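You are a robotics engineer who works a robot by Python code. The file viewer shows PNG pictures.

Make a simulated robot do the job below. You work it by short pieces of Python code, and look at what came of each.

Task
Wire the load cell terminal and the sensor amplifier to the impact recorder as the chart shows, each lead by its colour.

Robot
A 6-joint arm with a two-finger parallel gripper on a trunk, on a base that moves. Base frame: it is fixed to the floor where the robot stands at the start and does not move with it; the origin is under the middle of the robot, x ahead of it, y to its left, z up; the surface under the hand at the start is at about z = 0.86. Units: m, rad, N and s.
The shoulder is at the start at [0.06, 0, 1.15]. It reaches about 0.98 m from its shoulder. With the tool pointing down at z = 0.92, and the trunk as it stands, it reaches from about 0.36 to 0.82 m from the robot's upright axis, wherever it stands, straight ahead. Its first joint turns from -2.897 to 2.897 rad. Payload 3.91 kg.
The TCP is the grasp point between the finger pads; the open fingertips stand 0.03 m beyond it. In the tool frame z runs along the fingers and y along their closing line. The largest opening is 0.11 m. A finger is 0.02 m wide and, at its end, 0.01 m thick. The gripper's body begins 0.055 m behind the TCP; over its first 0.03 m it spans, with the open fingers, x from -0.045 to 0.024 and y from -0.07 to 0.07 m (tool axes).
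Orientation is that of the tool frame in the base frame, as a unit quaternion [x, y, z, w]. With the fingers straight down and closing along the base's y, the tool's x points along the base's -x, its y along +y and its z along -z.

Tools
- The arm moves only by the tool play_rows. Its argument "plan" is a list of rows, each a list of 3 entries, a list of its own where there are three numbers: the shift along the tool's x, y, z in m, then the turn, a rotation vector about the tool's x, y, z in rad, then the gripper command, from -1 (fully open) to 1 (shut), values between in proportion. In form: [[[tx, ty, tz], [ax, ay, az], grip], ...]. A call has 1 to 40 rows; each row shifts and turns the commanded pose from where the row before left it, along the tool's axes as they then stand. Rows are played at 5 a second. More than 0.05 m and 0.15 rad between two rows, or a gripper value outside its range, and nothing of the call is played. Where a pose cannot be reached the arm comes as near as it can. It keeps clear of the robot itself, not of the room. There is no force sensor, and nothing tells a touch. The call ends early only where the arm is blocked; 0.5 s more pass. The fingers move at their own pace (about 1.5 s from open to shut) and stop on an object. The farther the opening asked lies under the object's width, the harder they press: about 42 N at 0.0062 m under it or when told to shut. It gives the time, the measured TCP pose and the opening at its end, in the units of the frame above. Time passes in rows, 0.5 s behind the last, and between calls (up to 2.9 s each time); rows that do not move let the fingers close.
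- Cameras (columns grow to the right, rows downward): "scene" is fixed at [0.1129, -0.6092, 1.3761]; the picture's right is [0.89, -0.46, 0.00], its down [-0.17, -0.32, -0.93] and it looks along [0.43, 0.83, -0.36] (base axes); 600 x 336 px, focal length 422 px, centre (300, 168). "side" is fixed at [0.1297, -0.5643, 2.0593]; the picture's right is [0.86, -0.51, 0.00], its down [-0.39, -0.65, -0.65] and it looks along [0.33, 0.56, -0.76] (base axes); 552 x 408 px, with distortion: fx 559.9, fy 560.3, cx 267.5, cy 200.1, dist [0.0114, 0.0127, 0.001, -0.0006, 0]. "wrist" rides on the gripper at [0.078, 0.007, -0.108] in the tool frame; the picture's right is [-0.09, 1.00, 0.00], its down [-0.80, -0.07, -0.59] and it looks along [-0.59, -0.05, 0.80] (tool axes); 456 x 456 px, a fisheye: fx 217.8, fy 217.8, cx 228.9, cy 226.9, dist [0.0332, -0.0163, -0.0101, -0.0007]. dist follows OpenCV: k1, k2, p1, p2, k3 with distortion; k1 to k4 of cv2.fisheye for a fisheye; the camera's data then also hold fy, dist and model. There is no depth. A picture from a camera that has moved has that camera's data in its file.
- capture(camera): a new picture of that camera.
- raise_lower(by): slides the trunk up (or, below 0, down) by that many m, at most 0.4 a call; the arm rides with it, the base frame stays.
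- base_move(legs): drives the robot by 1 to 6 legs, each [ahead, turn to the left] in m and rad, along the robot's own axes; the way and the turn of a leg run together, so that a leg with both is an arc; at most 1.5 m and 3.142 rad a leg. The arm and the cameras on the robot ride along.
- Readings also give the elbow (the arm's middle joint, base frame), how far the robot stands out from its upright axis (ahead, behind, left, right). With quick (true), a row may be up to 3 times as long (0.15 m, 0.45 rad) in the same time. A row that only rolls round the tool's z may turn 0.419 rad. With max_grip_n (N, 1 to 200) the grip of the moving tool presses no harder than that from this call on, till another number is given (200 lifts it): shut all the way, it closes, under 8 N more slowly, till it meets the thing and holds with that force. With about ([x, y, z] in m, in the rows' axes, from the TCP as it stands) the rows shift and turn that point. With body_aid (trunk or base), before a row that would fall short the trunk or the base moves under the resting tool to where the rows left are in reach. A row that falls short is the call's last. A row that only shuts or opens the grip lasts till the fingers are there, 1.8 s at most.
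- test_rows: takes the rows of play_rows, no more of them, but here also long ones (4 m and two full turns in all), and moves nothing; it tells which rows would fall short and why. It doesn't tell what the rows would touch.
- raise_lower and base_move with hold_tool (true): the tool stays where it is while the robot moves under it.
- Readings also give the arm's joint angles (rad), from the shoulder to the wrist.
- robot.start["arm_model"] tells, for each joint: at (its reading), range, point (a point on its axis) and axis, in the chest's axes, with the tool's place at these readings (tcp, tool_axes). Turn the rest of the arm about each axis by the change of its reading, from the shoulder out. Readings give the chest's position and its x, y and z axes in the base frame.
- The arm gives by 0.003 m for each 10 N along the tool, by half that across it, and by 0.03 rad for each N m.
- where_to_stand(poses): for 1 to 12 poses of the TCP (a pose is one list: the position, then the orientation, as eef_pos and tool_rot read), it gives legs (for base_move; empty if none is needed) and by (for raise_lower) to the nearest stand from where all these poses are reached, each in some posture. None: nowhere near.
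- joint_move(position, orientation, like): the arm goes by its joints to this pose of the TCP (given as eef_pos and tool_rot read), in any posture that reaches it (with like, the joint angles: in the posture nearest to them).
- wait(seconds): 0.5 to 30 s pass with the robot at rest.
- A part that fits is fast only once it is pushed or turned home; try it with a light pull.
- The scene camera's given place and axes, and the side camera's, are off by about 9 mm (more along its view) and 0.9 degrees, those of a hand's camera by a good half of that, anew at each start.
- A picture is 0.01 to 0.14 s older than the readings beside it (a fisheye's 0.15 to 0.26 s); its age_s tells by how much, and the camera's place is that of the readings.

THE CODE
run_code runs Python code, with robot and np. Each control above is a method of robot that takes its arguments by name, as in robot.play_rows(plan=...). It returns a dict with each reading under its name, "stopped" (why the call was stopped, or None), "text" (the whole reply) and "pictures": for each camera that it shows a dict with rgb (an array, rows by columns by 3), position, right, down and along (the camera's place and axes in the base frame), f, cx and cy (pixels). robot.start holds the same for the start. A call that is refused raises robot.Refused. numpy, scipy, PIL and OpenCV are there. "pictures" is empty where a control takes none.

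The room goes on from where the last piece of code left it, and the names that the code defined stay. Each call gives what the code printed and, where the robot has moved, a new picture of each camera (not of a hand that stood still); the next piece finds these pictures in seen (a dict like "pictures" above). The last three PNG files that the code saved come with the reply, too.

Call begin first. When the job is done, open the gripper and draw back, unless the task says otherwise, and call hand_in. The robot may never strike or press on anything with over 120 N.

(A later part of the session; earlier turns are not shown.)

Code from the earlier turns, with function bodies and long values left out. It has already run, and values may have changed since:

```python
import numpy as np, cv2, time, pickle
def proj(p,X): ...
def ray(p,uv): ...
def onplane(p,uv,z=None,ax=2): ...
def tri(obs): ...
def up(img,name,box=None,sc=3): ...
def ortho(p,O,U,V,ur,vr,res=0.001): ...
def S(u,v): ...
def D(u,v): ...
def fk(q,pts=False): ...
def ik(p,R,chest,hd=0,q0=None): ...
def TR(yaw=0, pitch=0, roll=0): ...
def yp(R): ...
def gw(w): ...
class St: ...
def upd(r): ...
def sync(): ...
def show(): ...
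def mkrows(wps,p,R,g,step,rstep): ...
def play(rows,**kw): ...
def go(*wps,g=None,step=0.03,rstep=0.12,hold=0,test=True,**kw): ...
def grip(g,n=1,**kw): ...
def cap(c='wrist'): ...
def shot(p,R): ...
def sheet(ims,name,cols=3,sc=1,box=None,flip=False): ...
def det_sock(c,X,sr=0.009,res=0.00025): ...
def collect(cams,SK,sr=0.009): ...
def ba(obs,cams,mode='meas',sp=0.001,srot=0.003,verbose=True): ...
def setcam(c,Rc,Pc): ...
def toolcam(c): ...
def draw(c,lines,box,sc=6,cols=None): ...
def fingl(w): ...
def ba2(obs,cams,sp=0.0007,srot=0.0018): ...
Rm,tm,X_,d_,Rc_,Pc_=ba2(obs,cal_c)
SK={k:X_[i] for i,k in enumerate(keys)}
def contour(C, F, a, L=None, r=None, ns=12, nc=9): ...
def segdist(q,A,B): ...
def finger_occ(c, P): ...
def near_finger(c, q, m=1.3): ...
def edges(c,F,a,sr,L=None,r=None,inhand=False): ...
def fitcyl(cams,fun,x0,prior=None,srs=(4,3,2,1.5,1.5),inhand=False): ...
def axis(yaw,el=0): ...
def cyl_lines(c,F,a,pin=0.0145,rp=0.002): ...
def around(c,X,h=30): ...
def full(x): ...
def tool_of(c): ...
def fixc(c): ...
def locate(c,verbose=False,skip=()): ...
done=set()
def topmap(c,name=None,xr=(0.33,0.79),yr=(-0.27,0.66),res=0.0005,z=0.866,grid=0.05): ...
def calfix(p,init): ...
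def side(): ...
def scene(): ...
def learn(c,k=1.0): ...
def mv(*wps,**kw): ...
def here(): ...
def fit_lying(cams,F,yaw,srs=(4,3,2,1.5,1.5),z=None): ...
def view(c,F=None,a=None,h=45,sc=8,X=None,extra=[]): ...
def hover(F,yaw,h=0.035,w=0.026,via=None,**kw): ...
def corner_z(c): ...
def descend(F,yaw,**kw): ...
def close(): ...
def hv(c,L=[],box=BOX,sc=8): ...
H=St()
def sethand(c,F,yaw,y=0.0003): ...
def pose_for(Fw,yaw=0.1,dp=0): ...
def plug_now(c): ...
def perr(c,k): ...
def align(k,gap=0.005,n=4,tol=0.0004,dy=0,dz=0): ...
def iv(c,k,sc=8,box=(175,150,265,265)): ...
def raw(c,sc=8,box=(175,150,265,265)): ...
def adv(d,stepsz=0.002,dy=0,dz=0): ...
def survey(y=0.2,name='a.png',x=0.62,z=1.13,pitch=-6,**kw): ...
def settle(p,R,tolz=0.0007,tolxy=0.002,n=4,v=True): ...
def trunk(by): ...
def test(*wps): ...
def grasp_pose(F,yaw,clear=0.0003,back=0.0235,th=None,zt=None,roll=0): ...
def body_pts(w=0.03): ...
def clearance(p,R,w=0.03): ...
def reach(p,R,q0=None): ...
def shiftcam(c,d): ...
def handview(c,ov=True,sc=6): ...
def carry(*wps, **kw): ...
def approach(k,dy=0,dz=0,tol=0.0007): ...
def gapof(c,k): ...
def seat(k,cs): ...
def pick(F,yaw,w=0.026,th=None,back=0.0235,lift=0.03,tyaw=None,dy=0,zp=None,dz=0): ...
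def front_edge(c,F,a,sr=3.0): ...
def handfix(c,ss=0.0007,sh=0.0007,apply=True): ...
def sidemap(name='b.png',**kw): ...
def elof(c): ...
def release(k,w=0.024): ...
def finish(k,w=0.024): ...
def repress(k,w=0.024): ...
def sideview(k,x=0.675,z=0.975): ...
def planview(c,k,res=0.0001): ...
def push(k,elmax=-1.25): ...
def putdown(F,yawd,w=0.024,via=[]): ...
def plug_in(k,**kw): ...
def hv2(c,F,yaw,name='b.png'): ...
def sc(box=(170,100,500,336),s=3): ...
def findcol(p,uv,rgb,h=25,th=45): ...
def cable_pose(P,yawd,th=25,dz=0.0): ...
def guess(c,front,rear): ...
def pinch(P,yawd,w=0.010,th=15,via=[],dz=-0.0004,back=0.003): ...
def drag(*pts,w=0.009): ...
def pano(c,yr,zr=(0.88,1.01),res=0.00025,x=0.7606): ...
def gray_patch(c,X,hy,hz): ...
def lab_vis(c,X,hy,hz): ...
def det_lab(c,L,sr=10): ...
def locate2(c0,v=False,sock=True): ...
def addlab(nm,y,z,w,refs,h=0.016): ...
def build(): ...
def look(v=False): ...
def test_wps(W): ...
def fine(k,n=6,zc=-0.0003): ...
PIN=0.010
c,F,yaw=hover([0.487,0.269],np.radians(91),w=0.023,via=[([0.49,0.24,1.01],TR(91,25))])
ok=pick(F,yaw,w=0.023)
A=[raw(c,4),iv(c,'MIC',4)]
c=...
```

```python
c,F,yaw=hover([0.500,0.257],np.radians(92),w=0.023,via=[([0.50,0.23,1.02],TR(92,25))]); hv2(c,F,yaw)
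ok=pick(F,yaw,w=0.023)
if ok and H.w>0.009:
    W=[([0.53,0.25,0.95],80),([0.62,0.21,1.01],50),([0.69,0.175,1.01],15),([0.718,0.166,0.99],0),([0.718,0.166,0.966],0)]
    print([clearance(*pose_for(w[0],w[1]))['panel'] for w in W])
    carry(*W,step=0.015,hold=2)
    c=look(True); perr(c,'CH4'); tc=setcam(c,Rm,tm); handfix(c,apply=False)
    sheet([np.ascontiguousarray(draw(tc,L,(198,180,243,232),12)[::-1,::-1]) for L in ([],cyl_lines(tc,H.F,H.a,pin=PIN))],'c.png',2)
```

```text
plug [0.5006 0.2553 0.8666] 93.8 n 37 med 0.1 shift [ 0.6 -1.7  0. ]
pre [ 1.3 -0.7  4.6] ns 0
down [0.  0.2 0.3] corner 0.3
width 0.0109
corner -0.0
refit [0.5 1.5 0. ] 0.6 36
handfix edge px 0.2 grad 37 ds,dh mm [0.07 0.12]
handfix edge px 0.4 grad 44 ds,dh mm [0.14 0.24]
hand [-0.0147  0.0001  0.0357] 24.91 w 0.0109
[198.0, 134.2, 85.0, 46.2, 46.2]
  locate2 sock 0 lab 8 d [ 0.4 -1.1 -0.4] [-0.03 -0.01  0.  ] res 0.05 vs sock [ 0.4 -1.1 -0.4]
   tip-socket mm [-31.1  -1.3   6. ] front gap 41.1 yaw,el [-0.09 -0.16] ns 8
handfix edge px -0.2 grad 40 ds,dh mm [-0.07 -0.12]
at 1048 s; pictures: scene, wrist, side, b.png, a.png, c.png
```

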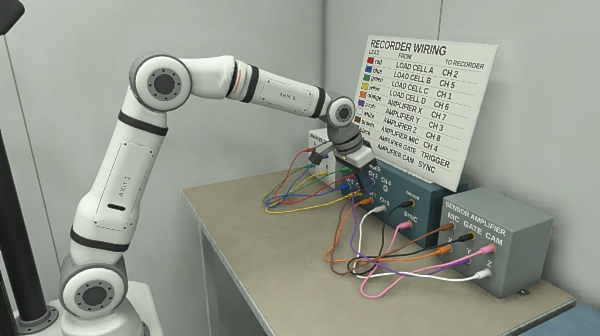

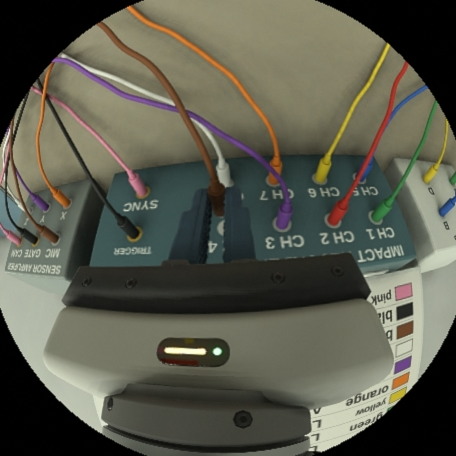

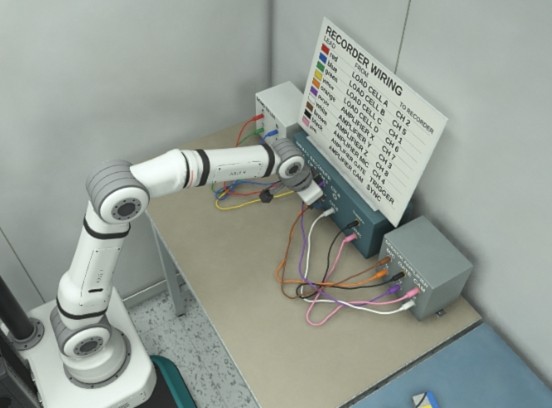

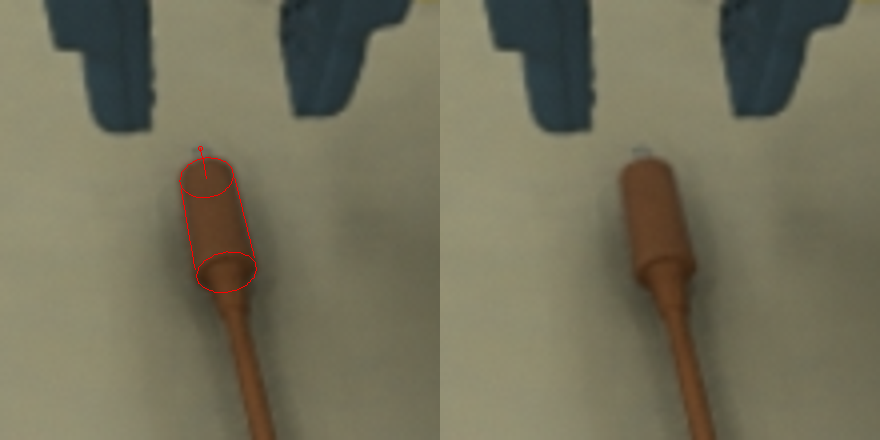

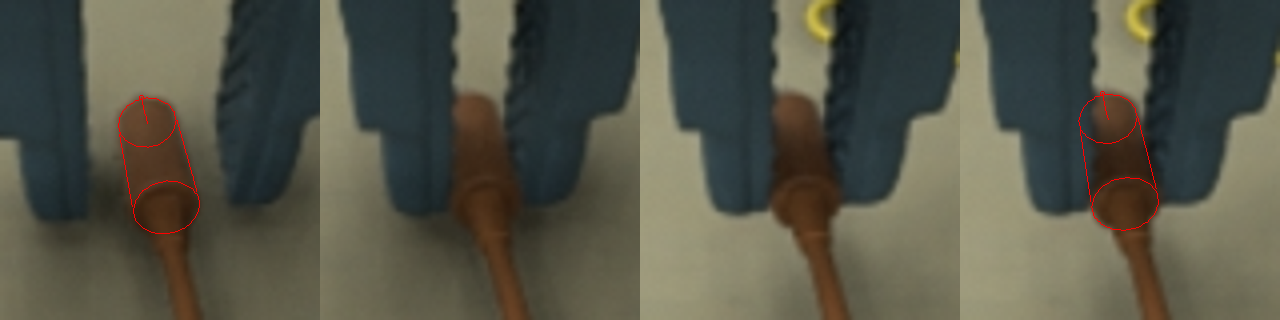

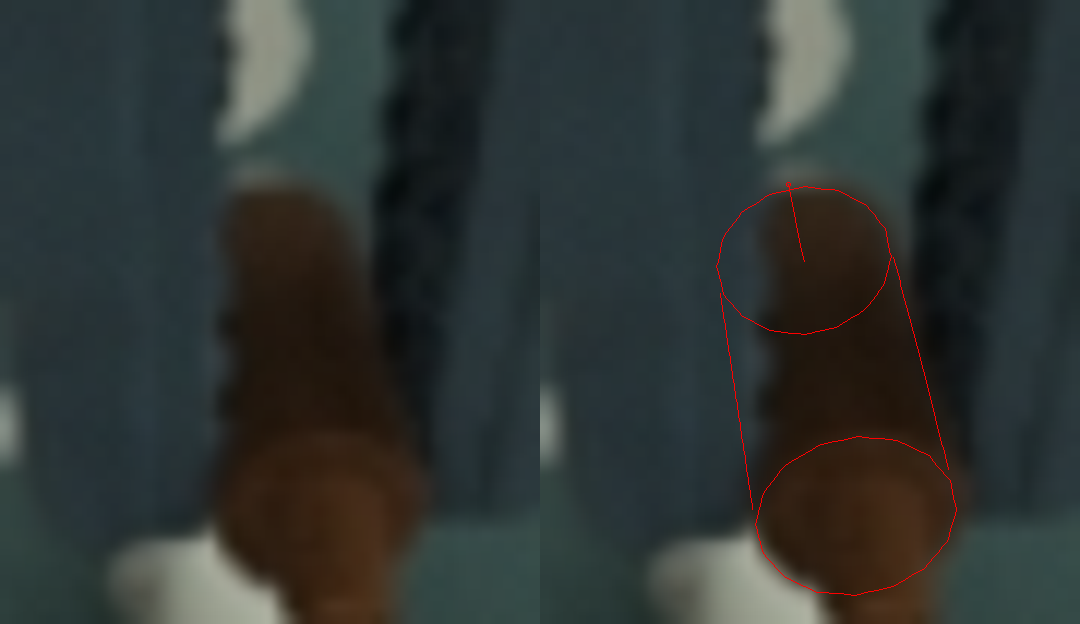

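```python
learn(c)
c=approach('CH4'); A=[raw(c,4),iv(c,'CH4',4)]
if fine('CH4') and push('CH4'):
    c=finish('CH4'); print(done,len(done))
sheet(A,'b.png',2)
```

```text
tip-socket mm [-18.1  -1.6   0.2] front gap 28.1 yaw,el [-0.1  -0.14] ns 9
   tip-socket mm [-13.2   0.3  -0.8] front gap 23.2 yaw,el [0.34 0.12] ns 9
   tip-socket mm [-7.   0.7  0.1] front gap 17.0 yaw,el [0.33 0.06] ns 11
   tip-socket mm [-2.6  1.3  0.1] front gap 12.6 yaw,el [-0.14 -0.07] ns 10
   tip-socket mm [-1.7  0.2  0.6] front gap 11.7 yaw,el [-0.11 -0.14] ns 11
   tip-socket mm [-2.  -0.9  0.3] front gap 12.0 yaw,el [-0.13 -0.14] ns 11
   tip-socket mm [-2.8 -0.3  0.1] front gap 12.8 yaw,el [-0.1  -0.16] ns 11
  cmd 6.8 depth 2.4 gap 7.6 y 0.1 z -0.1 el -0.30
  cmd 10.8 depth 5.9 gap 4.1 y 0.0 z -0.1 el -0.52
  cmd 16.0 depth 7.7 gap 2.3 y 0.0 z -0.1 el -0.69
  cmd 18.0 depth 10.6 gap -0.6 y 0.0 z -0.3 el -0.85
  cmd 20.0 depth 11.3 gap -1.3 y -0.0 z -0.3 el -0.95
  cmd 22.0 depth 11.4 gap -1.4 y 0.0 z -0.4 el -1.15
  cmd 24.0 depth 11.4 gap -1.4 y 0.0 z -0.5 el -1.48
home gap -1.4 w 0.0109
pull: moved -0.1 el 0.05
re-press -0.2 el -1.25
relax -0.2 el 0.1
seat offset mm 0.41 61
{'B', 'CH8', 'CH2', 'X', 'C', 'Z', 'CH6', 'CAM', 'CH4', 'CH3', 'CH5', 'A', 'Y', 'CH1', 'CH7', 'TRIG', 'MIC', 'D', 'GATE', 'SYNC'} 20
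at 1065 s; pictures: scene, wrist, side, c.png, b.png
```

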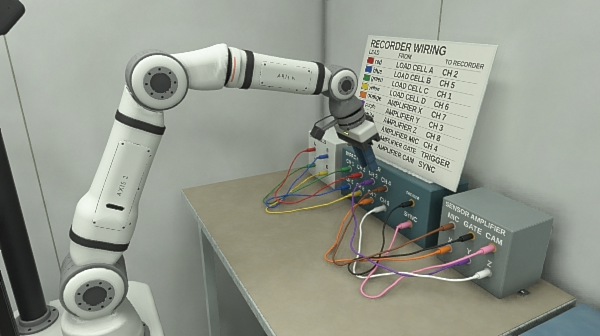

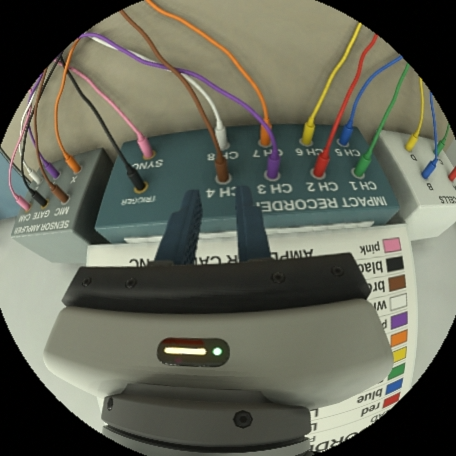

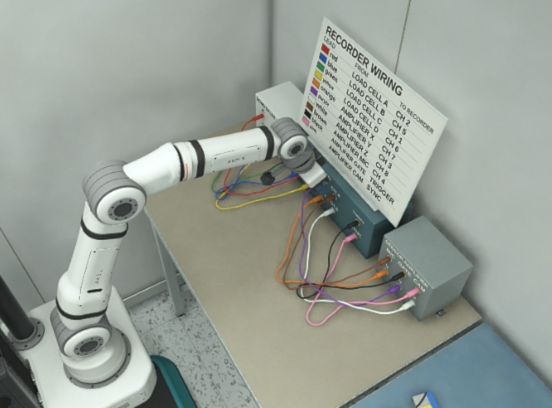

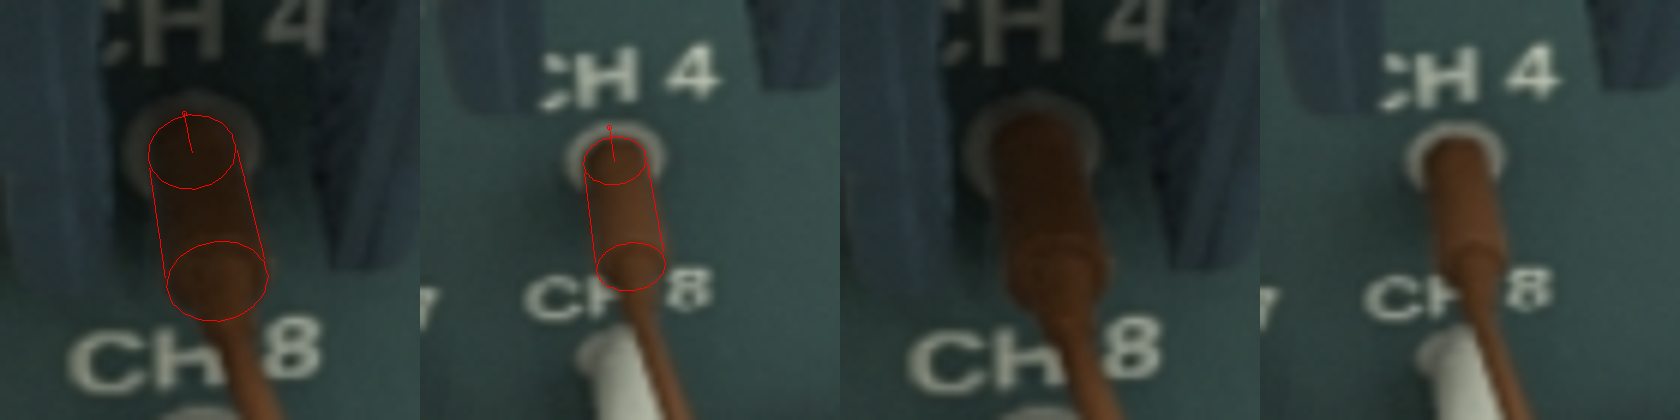

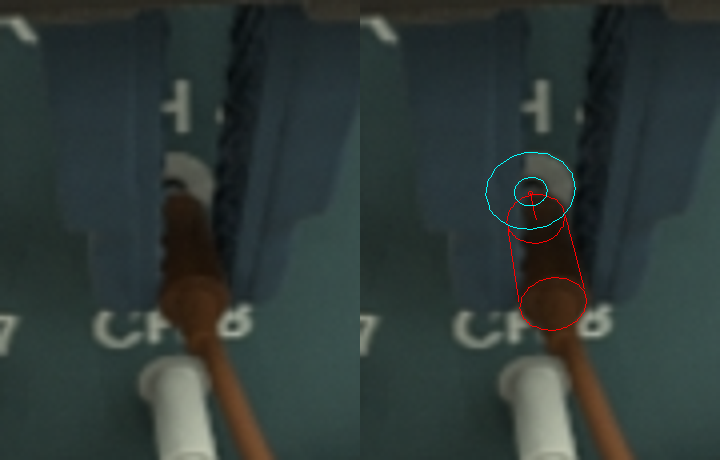

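```python
FIN=[]
R=TR(0,25)
p0,_=here(); mv((np.r_[0.685,p0[1],1.045],R),g=gw(0.11),hold=1)
for y in (-0.16,-0.10,-0.04,0.07,0.14,0.20,0.26,0.33,0.44,0.49,0.53):
    p=np.array([0.695,y,1.035]); cl=clearance(p,R,0.11); assert cl['panel']>20 and cl['wall']>60,cl
    mv((p,R),hold=3); c=look(); FIN.append(c); print(y,c['ns'],end=' | ')
print()
order=['A','B','C','D','CH1','CH2','CH3','CH4','CH5','CH6','CH7','CH8','TRIG','SYNC','MIC','GATE','CAM','X','Y','Z']
ims=[]; a=axis(0.0016)
for k in order:
    X=SK[k]
    cs=[c for c in FIN if abs(c['position'][1]-X[1])<0.085 and not near_finger(c,proj(c,np.array([X,X-a*0.028])),6).any()]
    x,inf=fitcyl(cs,lambda x:(X+a*x[0],a),[0.0],prior=lambda x:x/0.005,srs=(2,1.5,1.5))
    print(k,'seat mm',round(x[0]*1000,2),'views',len(cs),'n',inf['n'])
    c=min(cs,key=lambda c:abs(abs(c['position'][1]-X[1])-(0.0 if X[2]>0.93 else 0.04)))
    im=view(c,X=X-a*0.006+[0,0,0.004],h=29,sc=6).copy(); cv2.putText(im,k,(4,22),0,0.8,(255,255,0),2); ims.append(im)
sheet(ims,'a.png',5)
```

```text
-0.16 6 | -0.1 13 | -0.04 10 | 0.07 12 | 0.14 7 | 0.2 10 | 0.26 9 | 0.33 4 | 0.44 2 | 0.49 0 | 0.53 0 | 
A seat mm 0.98 views 2 n 74
B seat mm 1.13 views 2 n 74
C seat mm 0.55 views 3 n 105
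D seat mm 0.88 views 2 n 65
CH1 seat mm 0.9 views 1 n 31
CH2 seat mm 0.49 views 2 n 74
CH3 seat mm 0.59 views 2 n 66
CH4 seat mm 0.56 views 2 n 73
CH5 seat mm 0.16 views 2 n 67
CH6 seat mm 0.3 views 3 n 100
CH7 seat mm 0.18 views 3 n 103
CH8 seat mm -0.2 views 3 n 94
TRIG seat mm -0.05 views 1 n 37
SYNC seat mm 0.42 views 1 n 31
MIC seat mm 0.5 views 2 n 72
GATE seat mm 0.23 views 3 n 111
CAM seat mm -0.54 views 2 n 72
X seat mm 0.29 views 2 n 73
Y seat mm 0.13 views 3 n 107
Z seat mm 0.38 views 2 n 61
at 1081 s; pictures: scene, wrist, side, a.png
```

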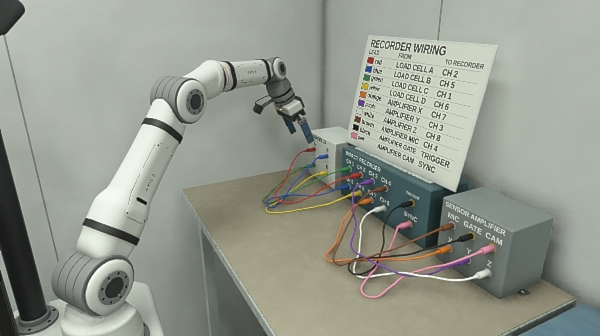

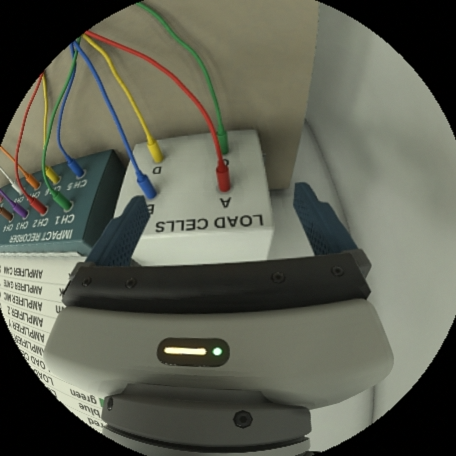

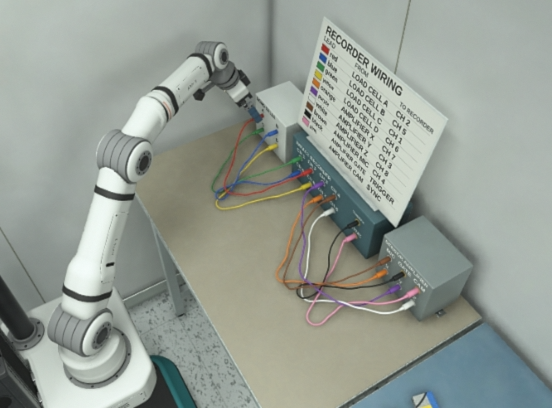

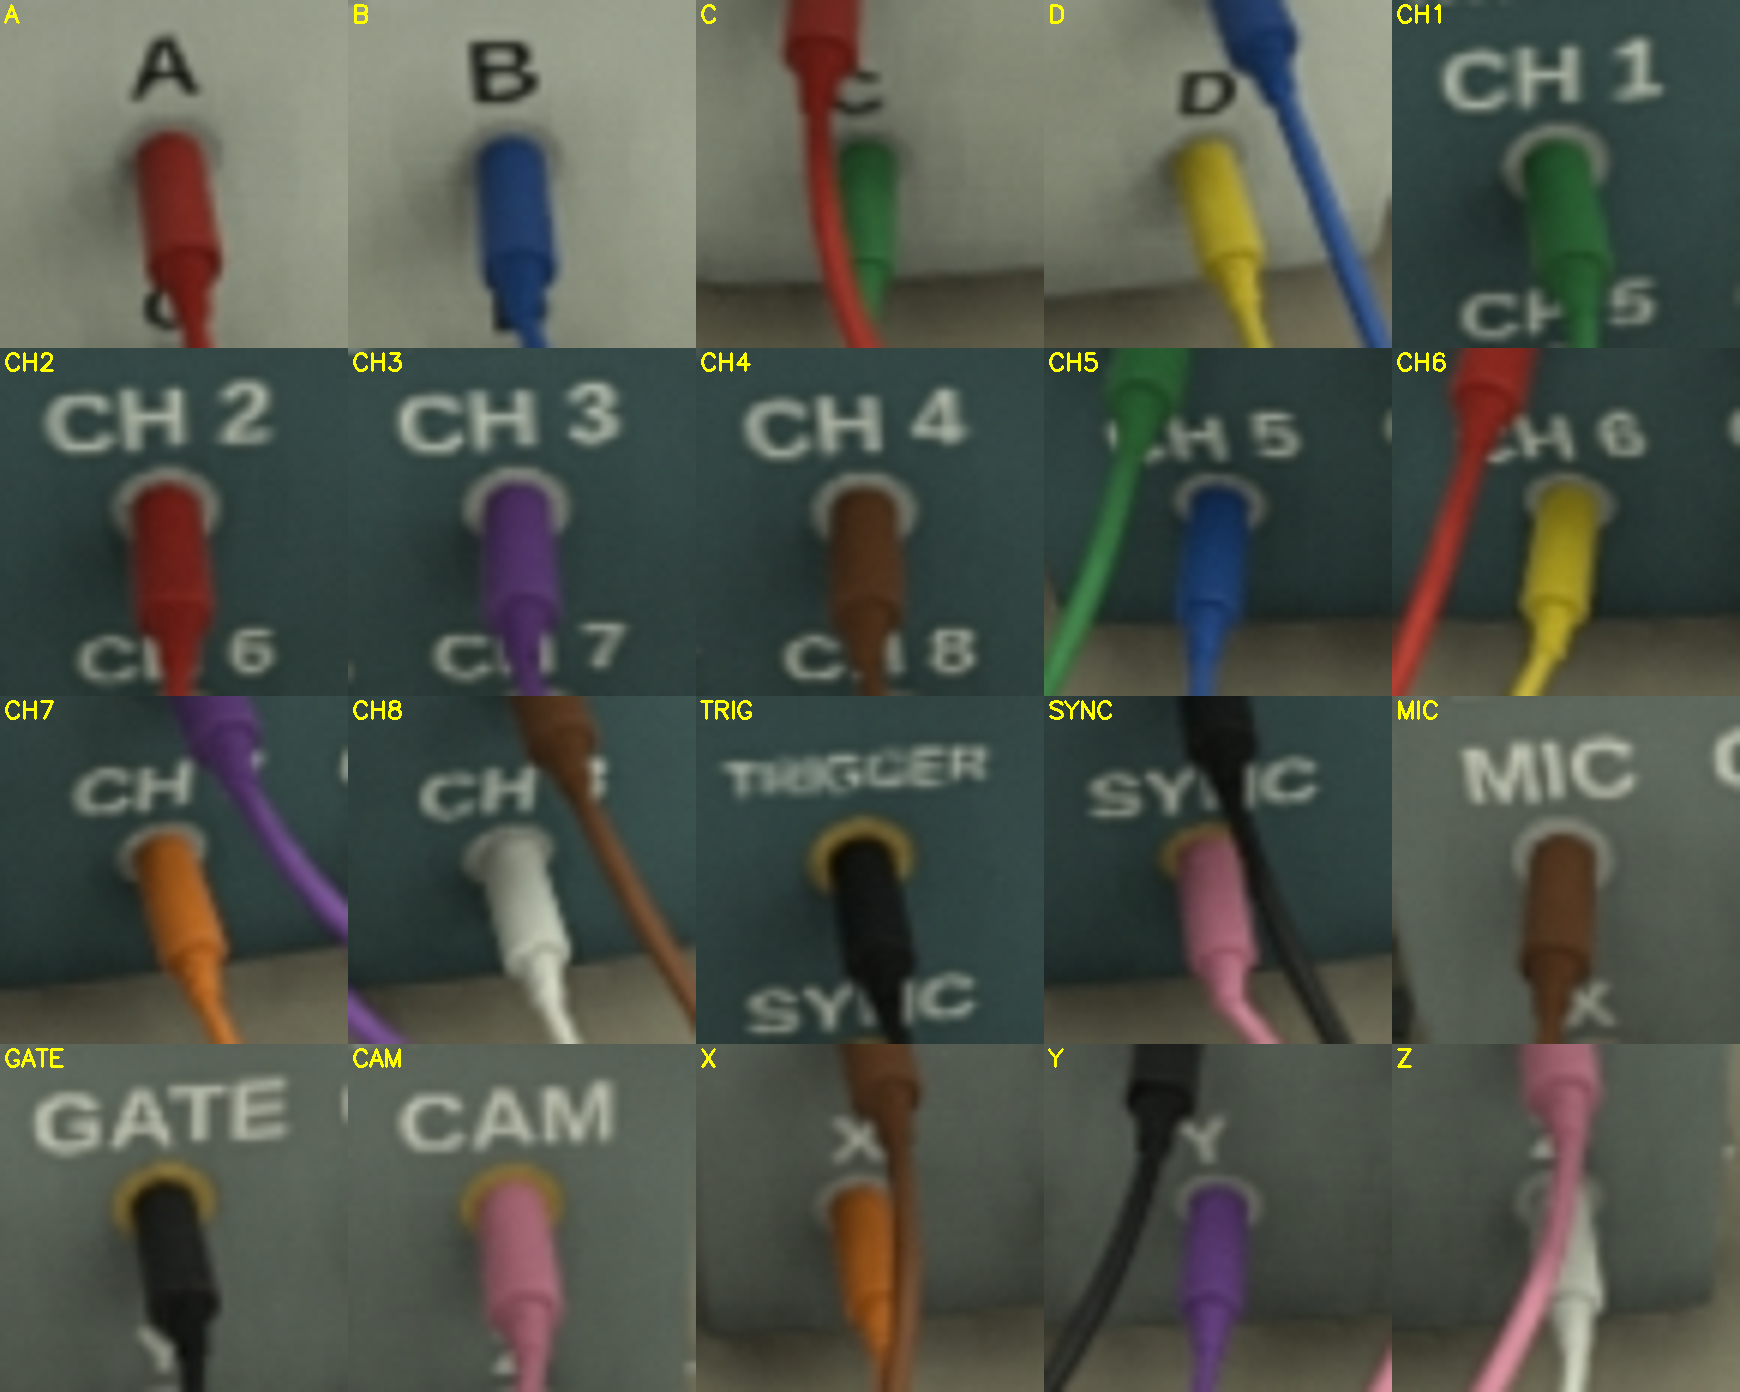

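```python
p0,R0=here()
mv((p0+[-0.08,-0.03,0.05],R0),([0.46,0.36,1.14],TR(0,10)),g=-1.0,hold=2)
upd(robot.wait(seconds=5)); show()
s=scene(); d=side()
up(s['rgb'],'a.png',(240,20,580,336),4.5)
d0=robot.start['pictures']['side']
sheet([np.array(up(x['rgb'],None,None,1.7)) for x in (d0,d)],'b.png',2)
```

```text
t 1089.2 p [0.4618 0.3613 1.1397] ypr [ 0.21  9.87 -0.25] w 0.11 q [-0.476, -0.035, 0.0, 1.597, -0.082, 1.426, 0.475] cmd-meas [11.5 -0.2  3.9]
at 1089 s; pictures: scene, wrist, side, a.png, b.png
```

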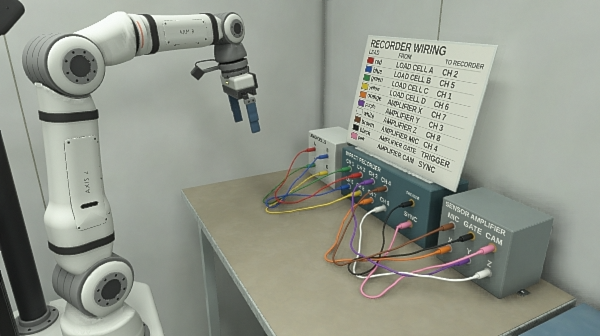

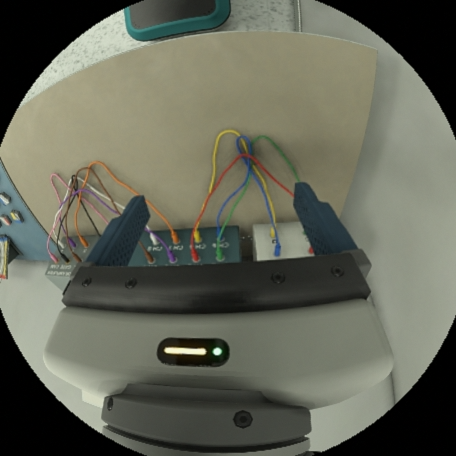

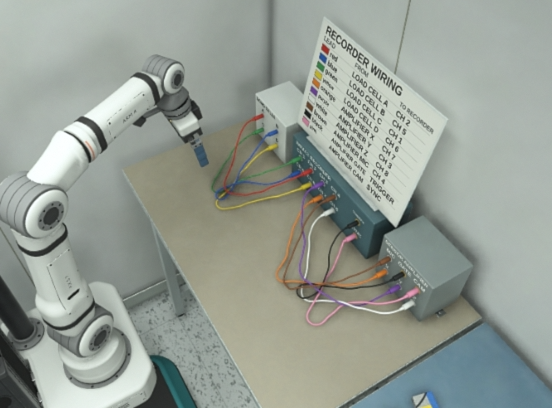

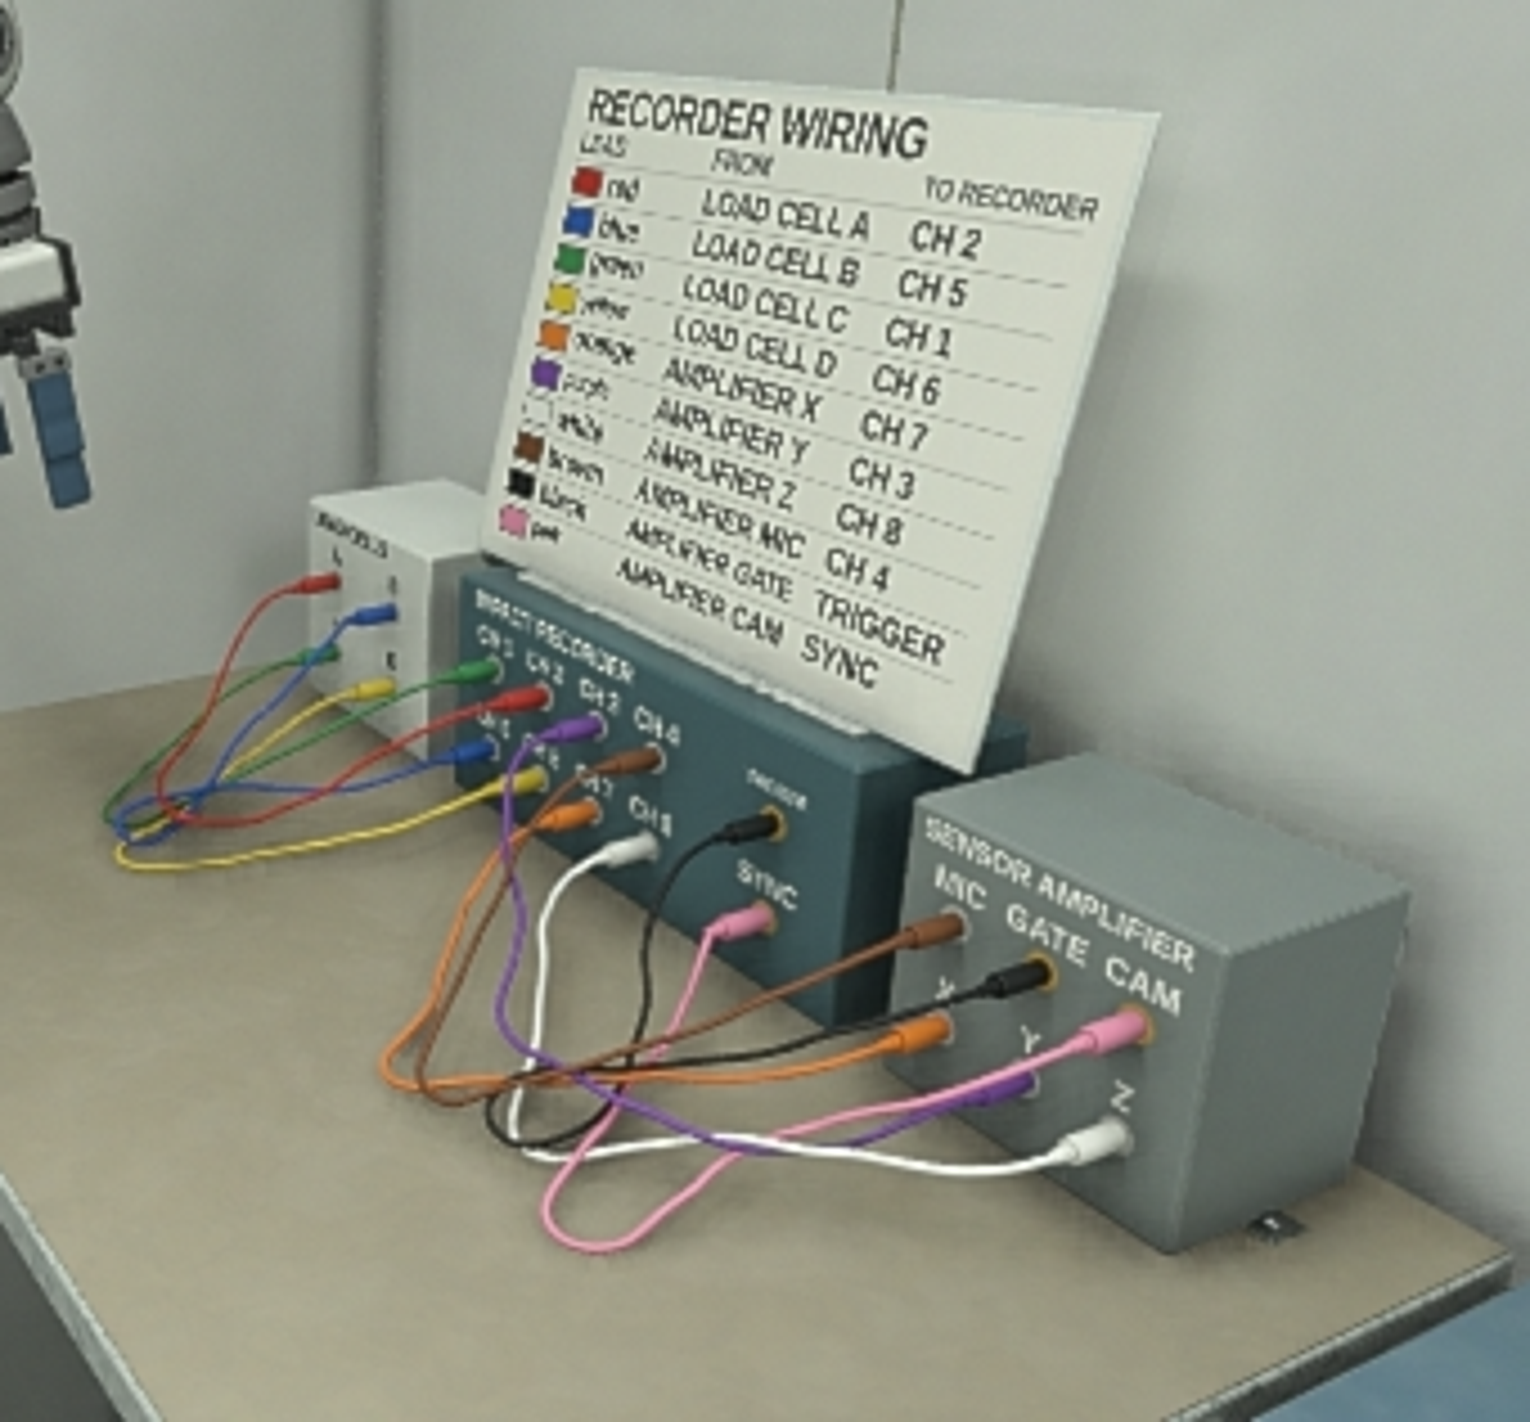

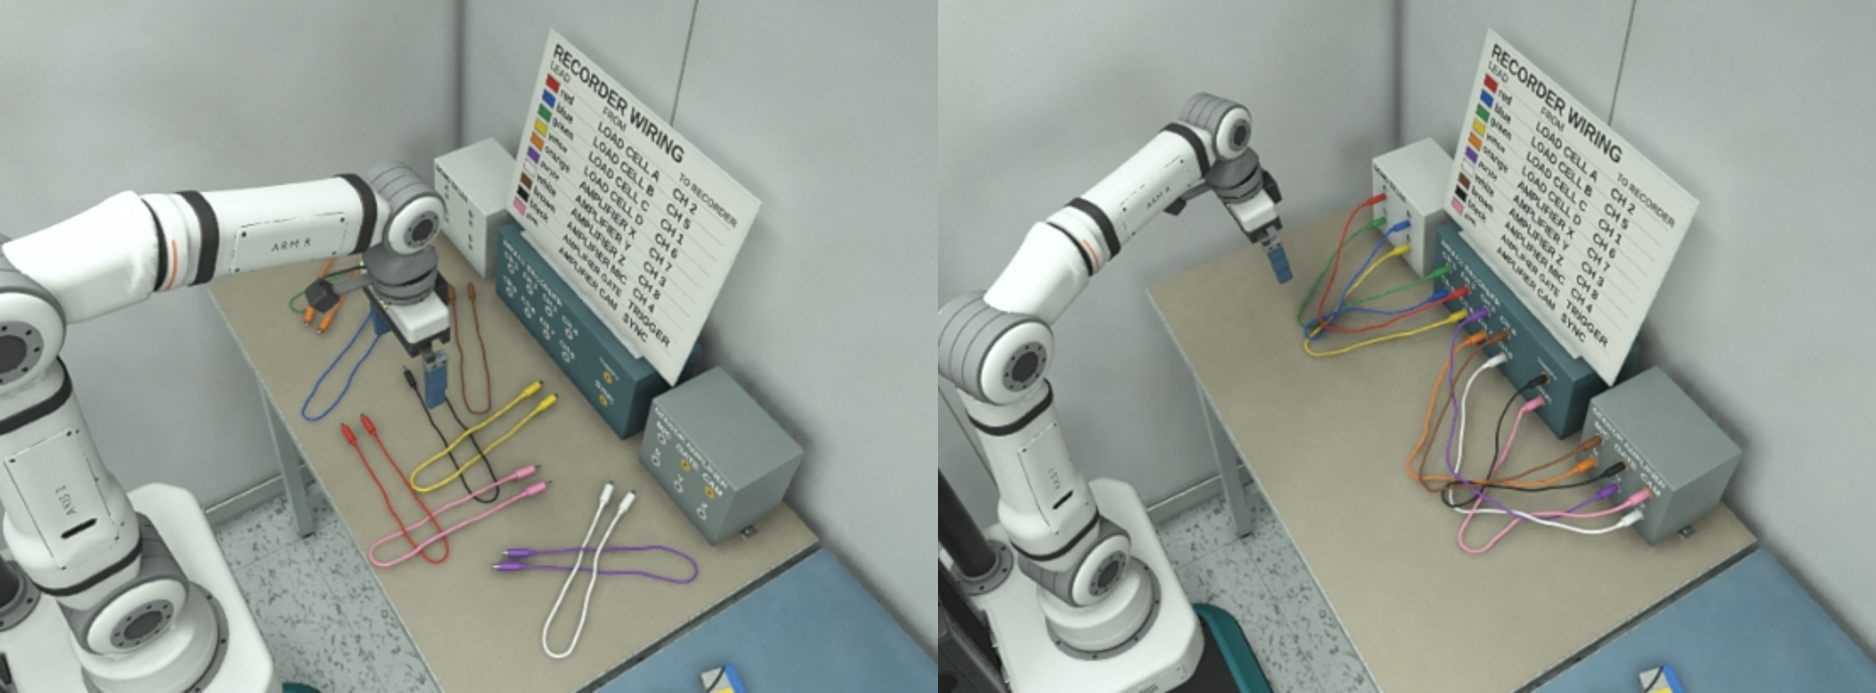

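Request:
hand_in()

```text
Handed in.
```

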